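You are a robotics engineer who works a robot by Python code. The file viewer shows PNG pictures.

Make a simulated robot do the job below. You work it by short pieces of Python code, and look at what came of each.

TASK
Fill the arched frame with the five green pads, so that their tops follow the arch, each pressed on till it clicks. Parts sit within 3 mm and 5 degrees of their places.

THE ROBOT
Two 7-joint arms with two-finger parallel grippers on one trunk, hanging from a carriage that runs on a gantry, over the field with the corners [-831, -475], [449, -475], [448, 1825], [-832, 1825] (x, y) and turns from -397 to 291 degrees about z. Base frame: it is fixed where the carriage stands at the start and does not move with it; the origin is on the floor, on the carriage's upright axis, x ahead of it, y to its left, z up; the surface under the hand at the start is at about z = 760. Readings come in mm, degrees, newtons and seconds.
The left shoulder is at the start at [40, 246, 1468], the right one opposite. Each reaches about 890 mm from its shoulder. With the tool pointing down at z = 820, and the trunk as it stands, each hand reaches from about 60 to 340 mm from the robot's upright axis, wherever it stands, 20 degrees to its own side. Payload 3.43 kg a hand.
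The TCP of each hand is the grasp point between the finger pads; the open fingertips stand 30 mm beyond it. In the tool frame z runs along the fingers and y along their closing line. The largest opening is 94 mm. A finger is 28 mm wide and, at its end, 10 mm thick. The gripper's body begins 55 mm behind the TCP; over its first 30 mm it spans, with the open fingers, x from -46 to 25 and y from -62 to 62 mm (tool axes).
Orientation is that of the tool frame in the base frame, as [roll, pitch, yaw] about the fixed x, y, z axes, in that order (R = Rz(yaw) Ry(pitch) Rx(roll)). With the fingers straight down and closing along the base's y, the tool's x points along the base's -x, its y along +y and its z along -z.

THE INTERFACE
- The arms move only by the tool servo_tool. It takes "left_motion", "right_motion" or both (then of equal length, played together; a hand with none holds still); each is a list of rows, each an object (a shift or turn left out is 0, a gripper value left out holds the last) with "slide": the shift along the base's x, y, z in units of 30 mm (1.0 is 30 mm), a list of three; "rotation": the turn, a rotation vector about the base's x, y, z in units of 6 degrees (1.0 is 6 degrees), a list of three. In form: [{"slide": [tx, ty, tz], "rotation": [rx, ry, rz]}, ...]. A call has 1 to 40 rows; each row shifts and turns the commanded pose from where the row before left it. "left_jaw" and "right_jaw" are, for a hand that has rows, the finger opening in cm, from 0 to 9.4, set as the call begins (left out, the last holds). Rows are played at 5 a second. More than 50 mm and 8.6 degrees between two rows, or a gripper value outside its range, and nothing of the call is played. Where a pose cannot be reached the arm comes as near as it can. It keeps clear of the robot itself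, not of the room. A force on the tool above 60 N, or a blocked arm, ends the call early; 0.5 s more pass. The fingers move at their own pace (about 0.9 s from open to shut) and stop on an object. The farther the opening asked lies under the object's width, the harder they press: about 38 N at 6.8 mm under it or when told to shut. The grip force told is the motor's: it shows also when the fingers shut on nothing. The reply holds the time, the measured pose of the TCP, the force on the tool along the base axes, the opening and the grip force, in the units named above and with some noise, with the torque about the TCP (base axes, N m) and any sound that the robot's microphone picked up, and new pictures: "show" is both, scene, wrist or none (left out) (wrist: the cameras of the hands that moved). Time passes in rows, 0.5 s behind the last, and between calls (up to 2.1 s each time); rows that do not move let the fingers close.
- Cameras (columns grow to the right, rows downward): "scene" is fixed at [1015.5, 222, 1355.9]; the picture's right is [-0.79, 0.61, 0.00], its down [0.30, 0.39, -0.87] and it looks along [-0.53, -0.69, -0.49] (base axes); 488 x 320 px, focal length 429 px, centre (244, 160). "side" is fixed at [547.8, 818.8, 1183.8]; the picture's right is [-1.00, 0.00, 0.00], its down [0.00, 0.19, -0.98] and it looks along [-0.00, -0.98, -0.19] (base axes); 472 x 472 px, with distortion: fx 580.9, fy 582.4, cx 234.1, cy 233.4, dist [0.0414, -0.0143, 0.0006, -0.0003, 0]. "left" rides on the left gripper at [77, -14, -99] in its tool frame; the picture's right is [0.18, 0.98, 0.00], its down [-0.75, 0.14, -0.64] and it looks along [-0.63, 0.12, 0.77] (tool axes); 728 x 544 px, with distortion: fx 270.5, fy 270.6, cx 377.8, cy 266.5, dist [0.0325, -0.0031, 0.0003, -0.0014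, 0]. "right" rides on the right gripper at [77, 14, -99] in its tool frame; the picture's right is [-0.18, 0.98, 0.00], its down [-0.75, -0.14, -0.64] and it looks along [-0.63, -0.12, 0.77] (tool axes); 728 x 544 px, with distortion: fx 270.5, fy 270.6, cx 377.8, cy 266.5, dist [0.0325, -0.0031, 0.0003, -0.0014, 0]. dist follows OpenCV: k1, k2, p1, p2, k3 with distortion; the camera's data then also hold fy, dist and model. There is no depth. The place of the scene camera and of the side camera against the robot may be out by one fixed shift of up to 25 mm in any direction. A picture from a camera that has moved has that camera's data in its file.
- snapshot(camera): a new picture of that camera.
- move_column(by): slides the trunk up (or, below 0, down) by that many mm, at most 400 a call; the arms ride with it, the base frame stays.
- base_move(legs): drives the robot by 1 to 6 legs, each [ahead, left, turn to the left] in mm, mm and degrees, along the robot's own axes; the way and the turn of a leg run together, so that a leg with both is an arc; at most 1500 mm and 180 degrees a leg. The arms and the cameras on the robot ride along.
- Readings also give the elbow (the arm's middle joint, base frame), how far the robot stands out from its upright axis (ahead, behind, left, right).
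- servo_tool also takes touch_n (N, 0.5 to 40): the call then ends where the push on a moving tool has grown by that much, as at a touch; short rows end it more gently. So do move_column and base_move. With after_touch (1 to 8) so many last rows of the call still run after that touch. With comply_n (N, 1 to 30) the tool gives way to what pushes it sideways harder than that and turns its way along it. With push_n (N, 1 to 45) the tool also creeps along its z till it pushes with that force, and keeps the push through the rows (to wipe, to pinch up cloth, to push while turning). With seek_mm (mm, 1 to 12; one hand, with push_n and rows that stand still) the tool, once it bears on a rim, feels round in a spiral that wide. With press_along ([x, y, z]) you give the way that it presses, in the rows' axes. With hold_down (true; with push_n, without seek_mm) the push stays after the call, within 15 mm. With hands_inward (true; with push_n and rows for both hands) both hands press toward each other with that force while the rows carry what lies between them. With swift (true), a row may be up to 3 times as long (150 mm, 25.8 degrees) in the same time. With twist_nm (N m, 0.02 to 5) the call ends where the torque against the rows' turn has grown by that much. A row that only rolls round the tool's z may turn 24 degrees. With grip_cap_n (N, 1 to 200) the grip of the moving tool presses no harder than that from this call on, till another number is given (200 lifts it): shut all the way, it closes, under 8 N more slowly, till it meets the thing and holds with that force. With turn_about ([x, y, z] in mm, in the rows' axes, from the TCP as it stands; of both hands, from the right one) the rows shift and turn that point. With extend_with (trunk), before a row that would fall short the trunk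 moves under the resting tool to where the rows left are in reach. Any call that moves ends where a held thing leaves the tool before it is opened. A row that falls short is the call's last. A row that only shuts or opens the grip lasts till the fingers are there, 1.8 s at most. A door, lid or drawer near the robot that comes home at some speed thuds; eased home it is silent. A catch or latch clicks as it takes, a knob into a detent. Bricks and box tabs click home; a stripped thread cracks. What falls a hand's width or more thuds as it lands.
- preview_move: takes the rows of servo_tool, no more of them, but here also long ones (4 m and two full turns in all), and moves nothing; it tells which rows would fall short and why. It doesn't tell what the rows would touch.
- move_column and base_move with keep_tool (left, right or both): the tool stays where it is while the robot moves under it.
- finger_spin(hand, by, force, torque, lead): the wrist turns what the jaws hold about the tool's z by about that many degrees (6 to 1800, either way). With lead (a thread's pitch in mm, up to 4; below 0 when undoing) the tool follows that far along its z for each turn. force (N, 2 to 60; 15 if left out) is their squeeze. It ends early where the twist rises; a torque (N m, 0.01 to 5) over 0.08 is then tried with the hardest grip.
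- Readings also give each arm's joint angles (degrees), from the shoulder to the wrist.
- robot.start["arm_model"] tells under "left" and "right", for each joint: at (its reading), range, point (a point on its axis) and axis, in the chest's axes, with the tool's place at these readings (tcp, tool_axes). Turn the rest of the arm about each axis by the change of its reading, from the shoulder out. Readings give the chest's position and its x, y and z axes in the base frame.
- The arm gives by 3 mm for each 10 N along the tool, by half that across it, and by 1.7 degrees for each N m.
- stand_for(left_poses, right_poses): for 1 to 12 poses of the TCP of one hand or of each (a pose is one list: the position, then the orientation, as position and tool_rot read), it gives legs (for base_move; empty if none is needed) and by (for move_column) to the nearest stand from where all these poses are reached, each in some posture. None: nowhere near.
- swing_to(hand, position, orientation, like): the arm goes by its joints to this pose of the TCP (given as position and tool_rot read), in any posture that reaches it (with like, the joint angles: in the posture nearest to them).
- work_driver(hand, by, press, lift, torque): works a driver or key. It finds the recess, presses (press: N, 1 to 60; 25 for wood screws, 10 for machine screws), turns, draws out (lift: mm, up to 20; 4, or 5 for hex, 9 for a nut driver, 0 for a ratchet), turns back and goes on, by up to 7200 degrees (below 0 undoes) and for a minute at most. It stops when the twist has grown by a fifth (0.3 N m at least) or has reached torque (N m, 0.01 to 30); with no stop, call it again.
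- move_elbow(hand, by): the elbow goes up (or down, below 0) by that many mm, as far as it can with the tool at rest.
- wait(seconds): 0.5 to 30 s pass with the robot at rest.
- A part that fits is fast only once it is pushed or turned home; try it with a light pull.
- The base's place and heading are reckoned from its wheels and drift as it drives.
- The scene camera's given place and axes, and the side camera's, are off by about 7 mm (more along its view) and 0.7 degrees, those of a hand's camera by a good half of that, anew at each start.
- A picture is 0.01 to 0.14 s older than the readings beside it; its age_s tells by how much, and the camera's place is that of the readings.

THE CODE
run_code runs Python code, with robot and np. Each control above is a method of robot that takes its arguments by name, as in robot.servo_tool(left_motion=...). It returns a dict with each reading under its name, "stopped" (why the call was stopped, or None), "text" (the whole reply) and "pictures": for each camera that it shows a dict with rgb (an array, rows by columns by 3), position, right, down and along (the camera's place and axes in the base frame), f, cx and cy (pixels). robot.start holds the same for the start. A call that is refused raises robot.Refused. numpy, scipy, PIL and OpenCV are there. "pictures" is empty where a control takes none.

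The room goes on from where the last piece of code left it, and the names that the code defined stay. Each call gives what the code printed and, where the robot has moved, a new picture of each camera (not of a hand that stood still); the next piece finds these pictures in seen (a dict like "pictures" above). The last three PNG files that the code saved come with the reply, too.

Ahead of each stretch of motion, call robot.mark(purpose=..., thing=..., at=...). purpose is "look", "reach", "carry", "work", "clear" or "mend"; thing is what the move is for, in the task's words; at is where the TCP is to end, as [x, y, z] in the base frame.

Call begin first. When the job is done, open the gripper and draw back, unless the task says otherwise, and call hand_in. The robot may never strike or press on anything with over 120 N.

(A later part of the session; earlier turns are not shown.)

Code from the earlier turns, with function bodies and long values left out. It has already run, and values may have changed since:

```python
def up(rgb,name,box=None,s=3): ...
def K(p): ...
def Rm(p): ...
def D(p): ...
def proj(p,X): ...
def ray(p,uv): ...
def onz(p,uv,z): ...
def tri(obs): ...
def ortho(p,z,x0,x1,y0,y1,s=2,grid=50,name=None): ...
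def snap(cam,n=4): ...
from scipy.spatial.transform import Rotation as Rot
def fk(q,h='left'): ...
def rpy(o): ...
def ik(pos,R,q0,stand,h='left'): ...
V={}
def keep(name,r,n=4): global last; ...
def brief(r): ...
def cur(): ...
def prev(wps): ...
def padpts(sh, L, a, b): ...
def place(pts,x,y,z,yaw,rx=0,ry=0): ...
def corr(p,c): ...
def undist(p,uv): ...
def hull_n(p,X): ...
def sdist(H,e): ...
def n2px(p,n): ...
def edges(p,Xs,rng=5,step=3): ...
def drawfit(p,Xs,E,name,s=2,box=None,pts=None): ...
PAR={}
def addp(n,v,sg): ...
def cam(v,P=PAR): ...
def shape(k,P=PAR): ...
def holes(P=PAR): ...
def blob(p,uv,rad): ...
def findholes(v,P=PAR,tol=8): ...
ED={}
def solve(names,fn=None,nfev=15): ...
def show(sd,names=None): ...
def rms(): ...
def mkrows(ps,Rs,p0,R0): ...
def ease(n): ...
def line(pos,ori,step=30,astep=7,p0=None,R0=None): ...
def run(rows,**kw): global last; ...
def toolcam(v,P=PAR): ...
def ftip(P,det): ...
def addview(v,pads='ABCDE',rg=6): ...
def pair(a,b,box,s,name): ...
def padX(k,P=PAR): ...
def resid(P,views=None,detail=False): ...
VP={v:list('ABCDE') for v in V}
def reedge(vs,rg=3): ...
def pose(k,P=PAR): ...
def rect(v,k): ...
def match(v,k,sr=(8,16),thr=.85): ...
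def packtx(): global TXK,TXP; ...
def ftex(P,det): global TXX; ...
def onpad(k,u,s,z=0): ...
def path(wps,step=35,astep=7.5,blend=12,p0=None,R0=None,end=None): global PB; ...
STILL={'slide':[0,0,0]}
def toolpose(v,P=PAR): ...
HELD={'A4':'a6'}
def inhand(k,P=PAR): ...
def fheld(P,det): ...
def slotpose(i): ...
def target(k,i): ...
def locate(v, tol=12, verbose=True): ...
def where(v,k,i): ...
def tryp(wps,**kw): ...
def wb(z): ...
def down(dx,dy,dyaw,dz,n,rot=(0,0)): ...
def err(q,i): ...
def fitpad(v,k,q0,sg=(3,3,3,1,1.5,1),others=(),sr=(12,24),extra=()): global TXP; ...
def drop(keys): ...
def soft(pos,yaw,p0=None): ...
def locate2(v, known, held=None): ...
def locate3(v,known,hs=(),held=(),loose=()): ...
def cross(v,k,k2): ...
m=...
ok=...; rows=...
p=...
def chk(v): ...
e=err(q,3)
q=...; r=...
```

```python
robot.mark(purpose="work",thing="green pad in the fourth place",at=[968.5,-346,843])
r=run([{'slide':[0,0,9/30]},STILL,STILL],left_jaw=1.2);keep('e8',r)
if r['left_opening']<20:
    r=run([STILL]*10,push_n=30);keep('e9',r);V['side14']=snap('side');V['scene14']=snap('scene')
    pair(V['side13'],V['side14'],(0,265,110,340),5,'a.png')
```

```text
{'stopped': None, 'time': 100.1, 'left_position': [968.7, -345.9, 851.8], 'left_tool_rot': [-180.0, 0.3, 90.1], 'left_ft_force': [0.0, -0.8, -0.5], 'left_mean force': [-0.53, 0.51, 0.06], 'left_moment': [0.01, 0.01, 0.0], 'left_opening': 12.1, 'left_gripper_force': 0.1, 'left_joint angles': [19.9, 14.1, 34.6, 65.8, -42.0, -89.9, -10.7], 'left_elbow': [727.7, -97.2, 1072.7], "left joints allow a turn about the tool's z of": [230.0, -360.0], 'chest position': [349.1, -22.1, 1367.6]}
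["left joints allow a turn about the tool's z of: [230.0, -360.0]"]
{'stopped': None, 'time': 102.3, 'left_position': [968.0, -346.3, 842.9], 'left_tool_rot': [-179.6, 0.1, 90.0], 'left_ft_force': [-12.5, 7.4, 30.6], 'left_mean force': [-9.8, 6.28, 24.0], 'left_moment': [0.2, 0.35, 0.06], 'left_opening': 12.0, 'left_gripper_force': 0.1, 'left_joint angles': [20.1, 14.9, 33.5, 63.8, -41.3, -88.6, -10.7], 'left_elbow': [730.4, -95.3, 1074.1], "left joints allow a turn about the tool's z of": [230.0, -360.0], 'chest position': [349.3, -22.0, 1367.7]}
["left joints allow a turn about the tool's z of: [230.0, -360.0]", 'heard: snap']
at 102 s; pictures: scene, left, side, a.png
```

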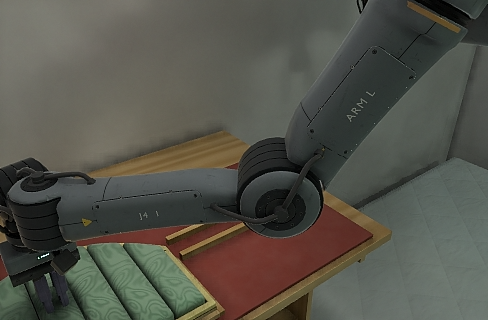

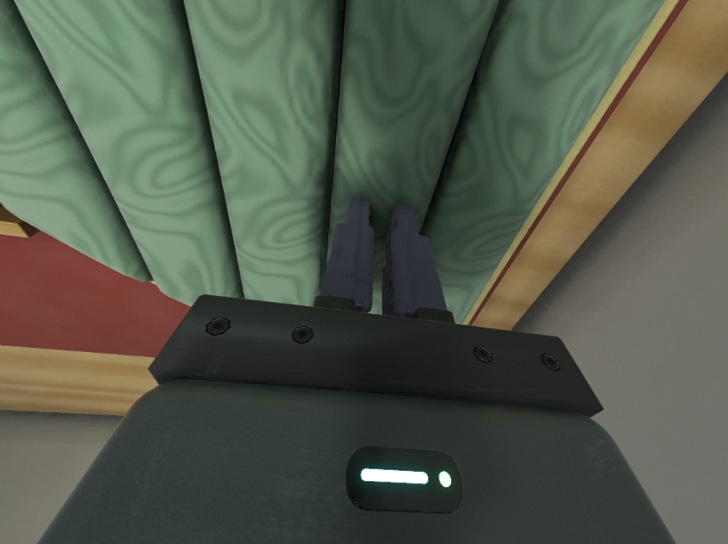

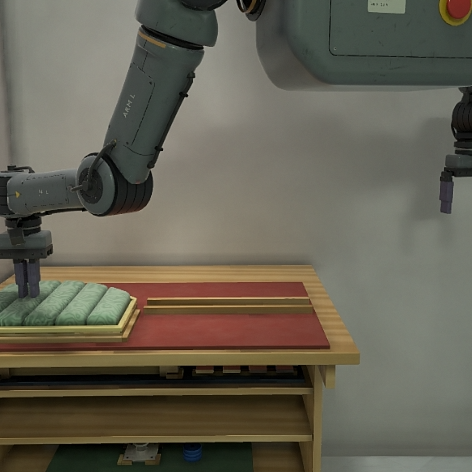

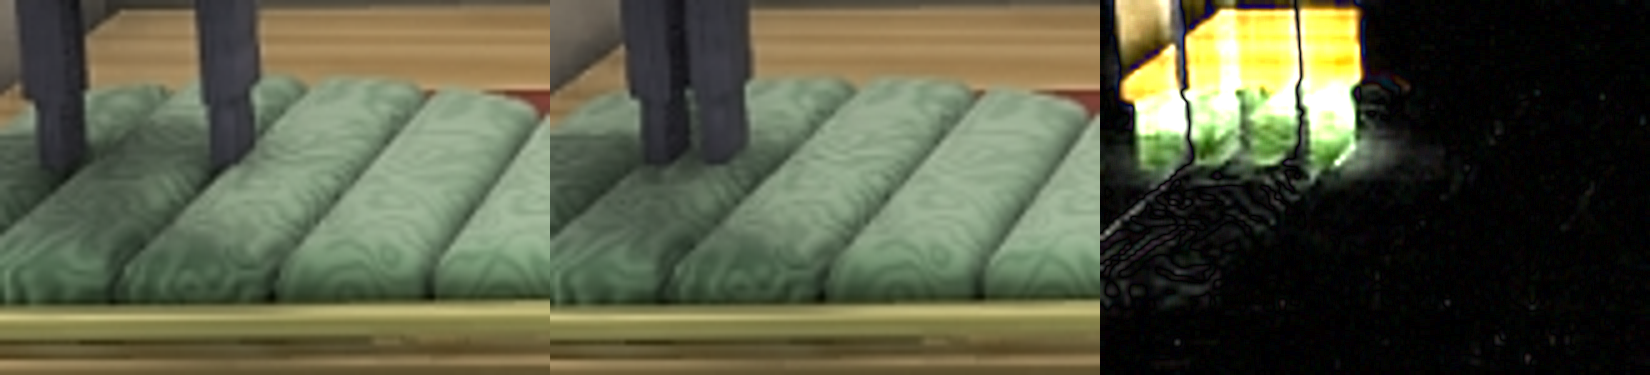

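```python
robot.mark(purpose="clear",thing="green pad in the fourth place",at=[968,-346,985])
r=run([{'slide':[0,0,d/30]} for d in(7,12,12,6)]);keep('f0',r)
if 'pop' not in r['text']:
    rows=[{'slide':[0,0,d/30]} for d in(5,6,4)];t=robot.preview_move(left_motion=rows)['text'];print(t)
    r=run(rows if t.startswith('every') else [STILL],left_jaw=9.4);keep('f1',r)
    r=robot.move_column(by=100);brief(r);keep('f2',r)
V['side15']=snap('side');V['scene15']=snap('scene')
pair(V['side14'],V['side15'],(0,265,140,340),4,'a.png')
```

```text
{'stopped': None, 'time': 103.6, 'left_position': [967.8, -344.1, 870.5], 'left_tool_rot': [-179.8, 0.1, 89.9], 'left_ft_force': [-0.2, 1.0, 0.0], 'left_moment': [-0.02, -0.01, 0.0], 'left_opening': 12.1, 'left_gripper_force': 0.1, 'left_joint angles': [20.7, 12.5, 37.5, 69.1, -43.6, -94.2, -11.3], 'left_elbow': [722.8, -102.9, 1071.1], "left joints allow a turn about the tool's z of": [210.0, -300.0], 'chest position': [349.2, -22.1, 1367.6]}
["left joints allow a turn about the tool's z of: [210.0, -300.0]"]
every row is in reach
{'stopped': None, 'time': 104.7, 'left_position': [968.7, -344.6, 885.1], 'left_tool_rot': [-179.8, 0.2, 90.0], 'left_ft_force': [0.4, -0.4, 0.9], 'left_moment': [-0.04, -0.04, -0.04], 'left_opening': 93.6, 'left_gripper_force': 0.2, 'left_joint angles': [21.6, 11.3, 39.1, 71.3, -44.3, -97.0, -11.8], 'left_elbow': [717.1, -109.0, 1072.2], "left joints allow a turn about the tool's z of": [200.0, -290.0], 'chest position': [349.2, -22.1, 1367.6]}
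["left joints allow a turn about the tool's z of: [200.0, -290.0]"]
{'stopped': None, 'time': 106.5, 'left_position': [967.1, -345.0, 984.2], 'left_tool_rot': [-179.8, 0.2, 90.0], 'left_ft_force': [0.4, 0.2, 0.4], 'left_moment': [-0.01, 0.0, -0.03], 'left_opening': 93.6, 'left_gripper_force': 0.1, 'left_joint angles': [21.5, 11.4, 39.1, 71.2, -44.2, -96.9, -11.9], 'left_elbow': [719.1, -108.6, 1171.9], 'chest position': [347.7, -23.1, 1468.7]}
at 106 s; pictures: scene, right, left, side, a.png
```

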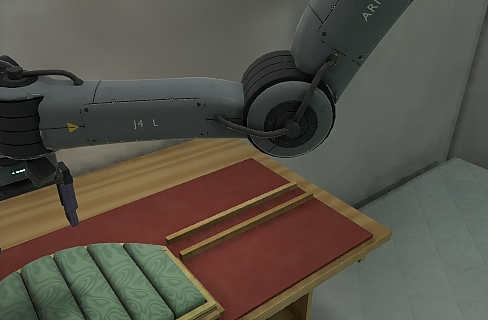

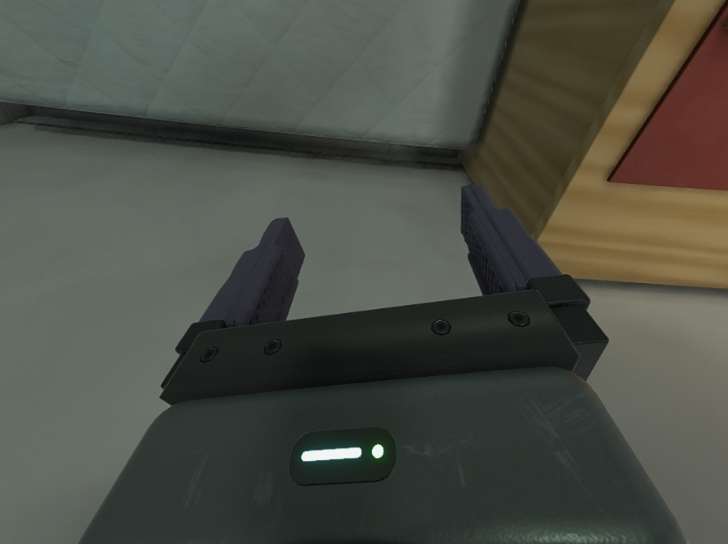

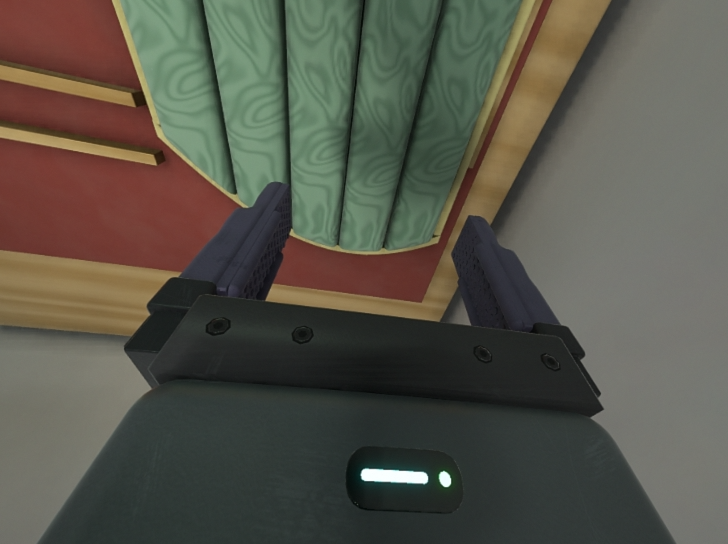

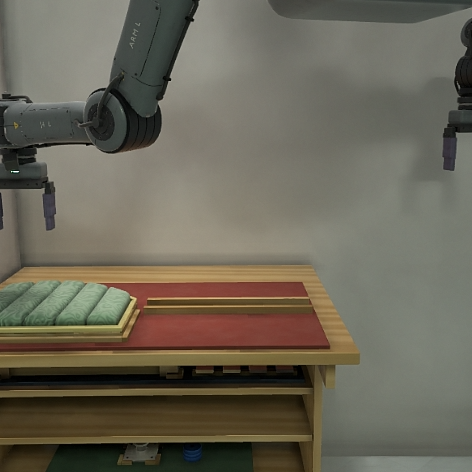

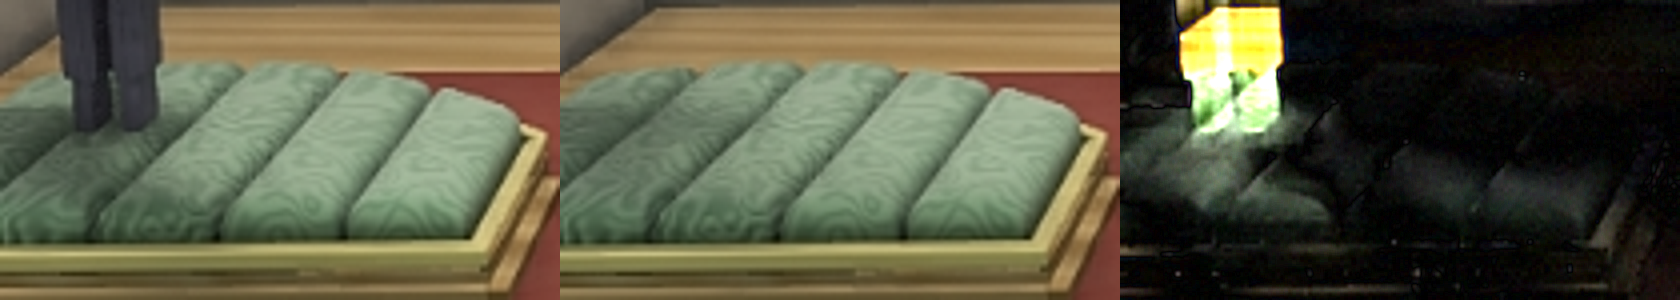

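```python
drop(['E3','E9']);t,_=slotpose(3);addp('pE4',[t[0],t[1],783.8,0,0,0],[3,3,4,1,2,.3])
FIN=['C3','D5','A7','E4','B7']
for v in('f0','f1','f2'): locate3(v,FIN)
VP['scene15']=FIN;print([match('scene15',k,thr=.75) for k in FIN]);packtx()
sd=solve(list(PAR),nfev=5);show(sd,['p'+k for k in FIN]+['F'])
for i,k in enumerate(FIN): print(k,err(PAR['p'+k],i).round(1).tolist())
ortho(cam('f2'),800,730,1090,-510,-200,3,0,name='a.png');up(V['scene15']['rgb'],'b.png',(0,200,240,320),6)
```

```text
[(0, None), (4, [0.1, -0.3]), (6, [-0.2, -0.4]), (4, [-0.1, 0.5]), (8, [-0.2, -0.3])] [] [-0.43, 0.13, 0.62, 0.07, -0.08, 0.01]
[(1, [0.1, -0.1]), (3, [0.1, -0.1]), (3, [-0.1, -0.2]), (11, [-0.8, 0.2]), (9, [0.0, -0.4])] [] [-0.11, 0.01, 0.63, 0.0, 0.04, -0.06]
[(2, [-0.1, -0.0]), (4, [0.1, 0.1]), (7, [-0.1, -0.3]), (11, [-0.8, 0.2]), (12, [0.0, -0.3])] [] [0.45, -0.1, 0.14, -0.04, 0.01, -0.09]
[(7, [-0.1, -1.3]), (9, [-0.2, -1.3]), (7, [-0.2, -0.7]), (7, [-1.5, -0.6]), (2, [-0.2, -1.0])]
pC3 [794.62, -221.45, 783.46, -0.15, -0.01, 0.09] +- [0.24, 0.22, 0.81, 0.08, 0.12, 0.33]
pD5 [852.32, -221.82, 783.47, 0.08, 0.0, 0.04] +- [0.61, 0.35, 1.05, 0.24, 0.25, 0.28]
pA7 [911.06, -221.49, 783.42, -0.19, 0.04, -0.38] +- [0.21, 0.23, 0.77, 0.06, 0.05, 0.18]
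pE4 [969.27, -221.33, 782.89, -0.61, 0.06, -0.06] +- [0.39, 0.62, 1.57, 0.14, 0.39, 0.29]
pB7 [1026.34, -221.61, 783.82, 0.09, 0.05, -0.59] +- [0.27, 0.26, 0.78, 0.08, 0.12, 0.26]
F [794.75, -255.96, 784.45, 0.01, 57.98] +- [0.19, 0.2, 0.79, 0.05, 0.06]
C3 [[-0.2, 0.0, -1.0], [-0.5, 0.0, -1.0]]
D5 [[-0.4, -0.4, -1.0], [-0.2, -0.4, -1.0]]
A7 [[0.2, -0.0, -1.1], [-0.3, -0.0, -1.2]]
E4 [[0.2, 0.1, -1.6], [-1.7, 0.1, -1.8]]
B7 [[-0.3, -0.2, -0.7], [-0.1, -0.2, -0.8]]
at 106 s; pictures: a.png, b.png
```

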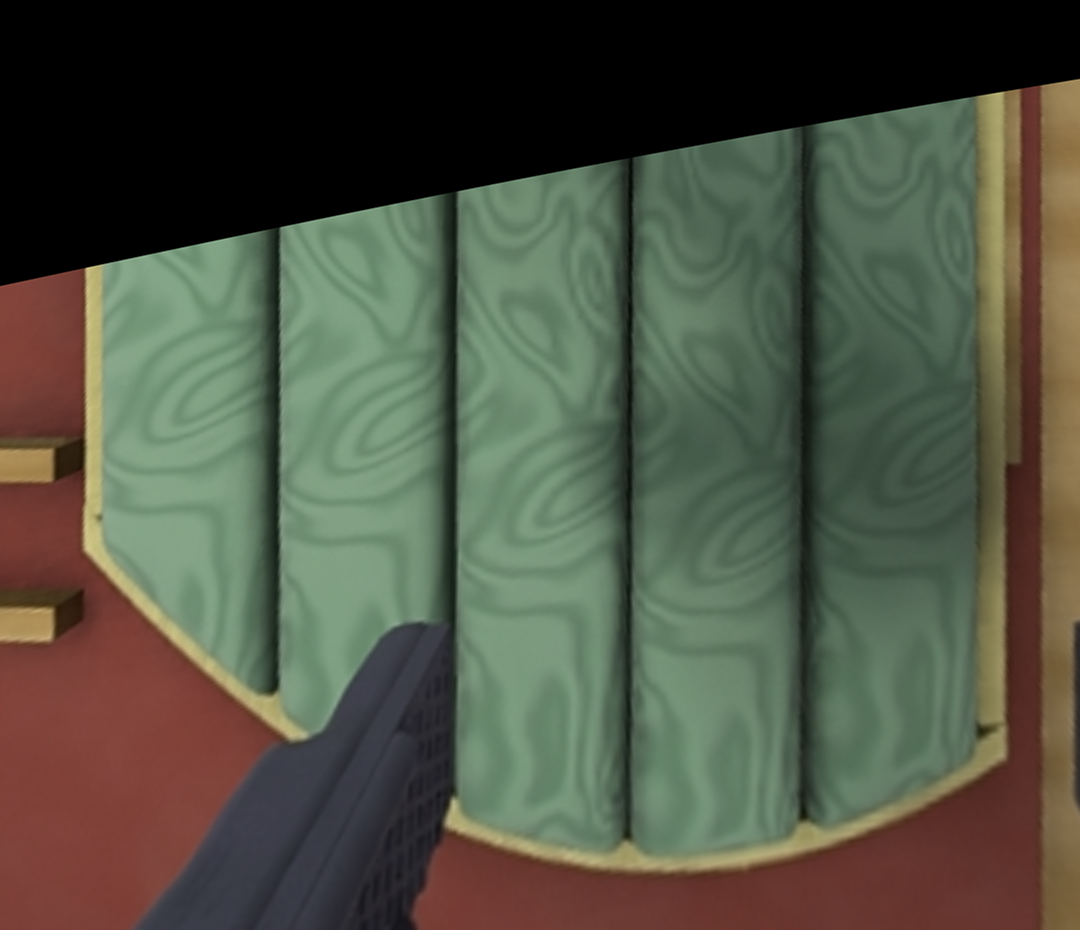

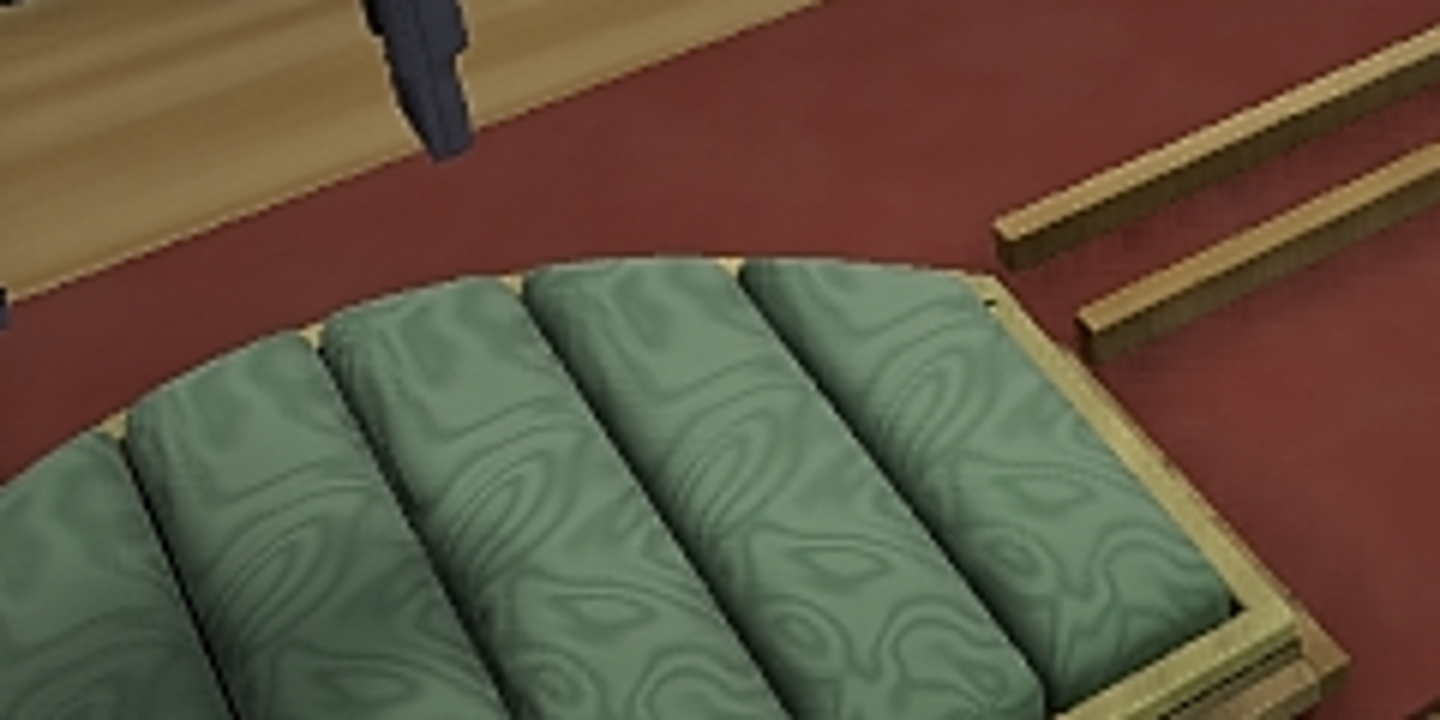

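Request:
hand_in()

```text
Handed in.
```

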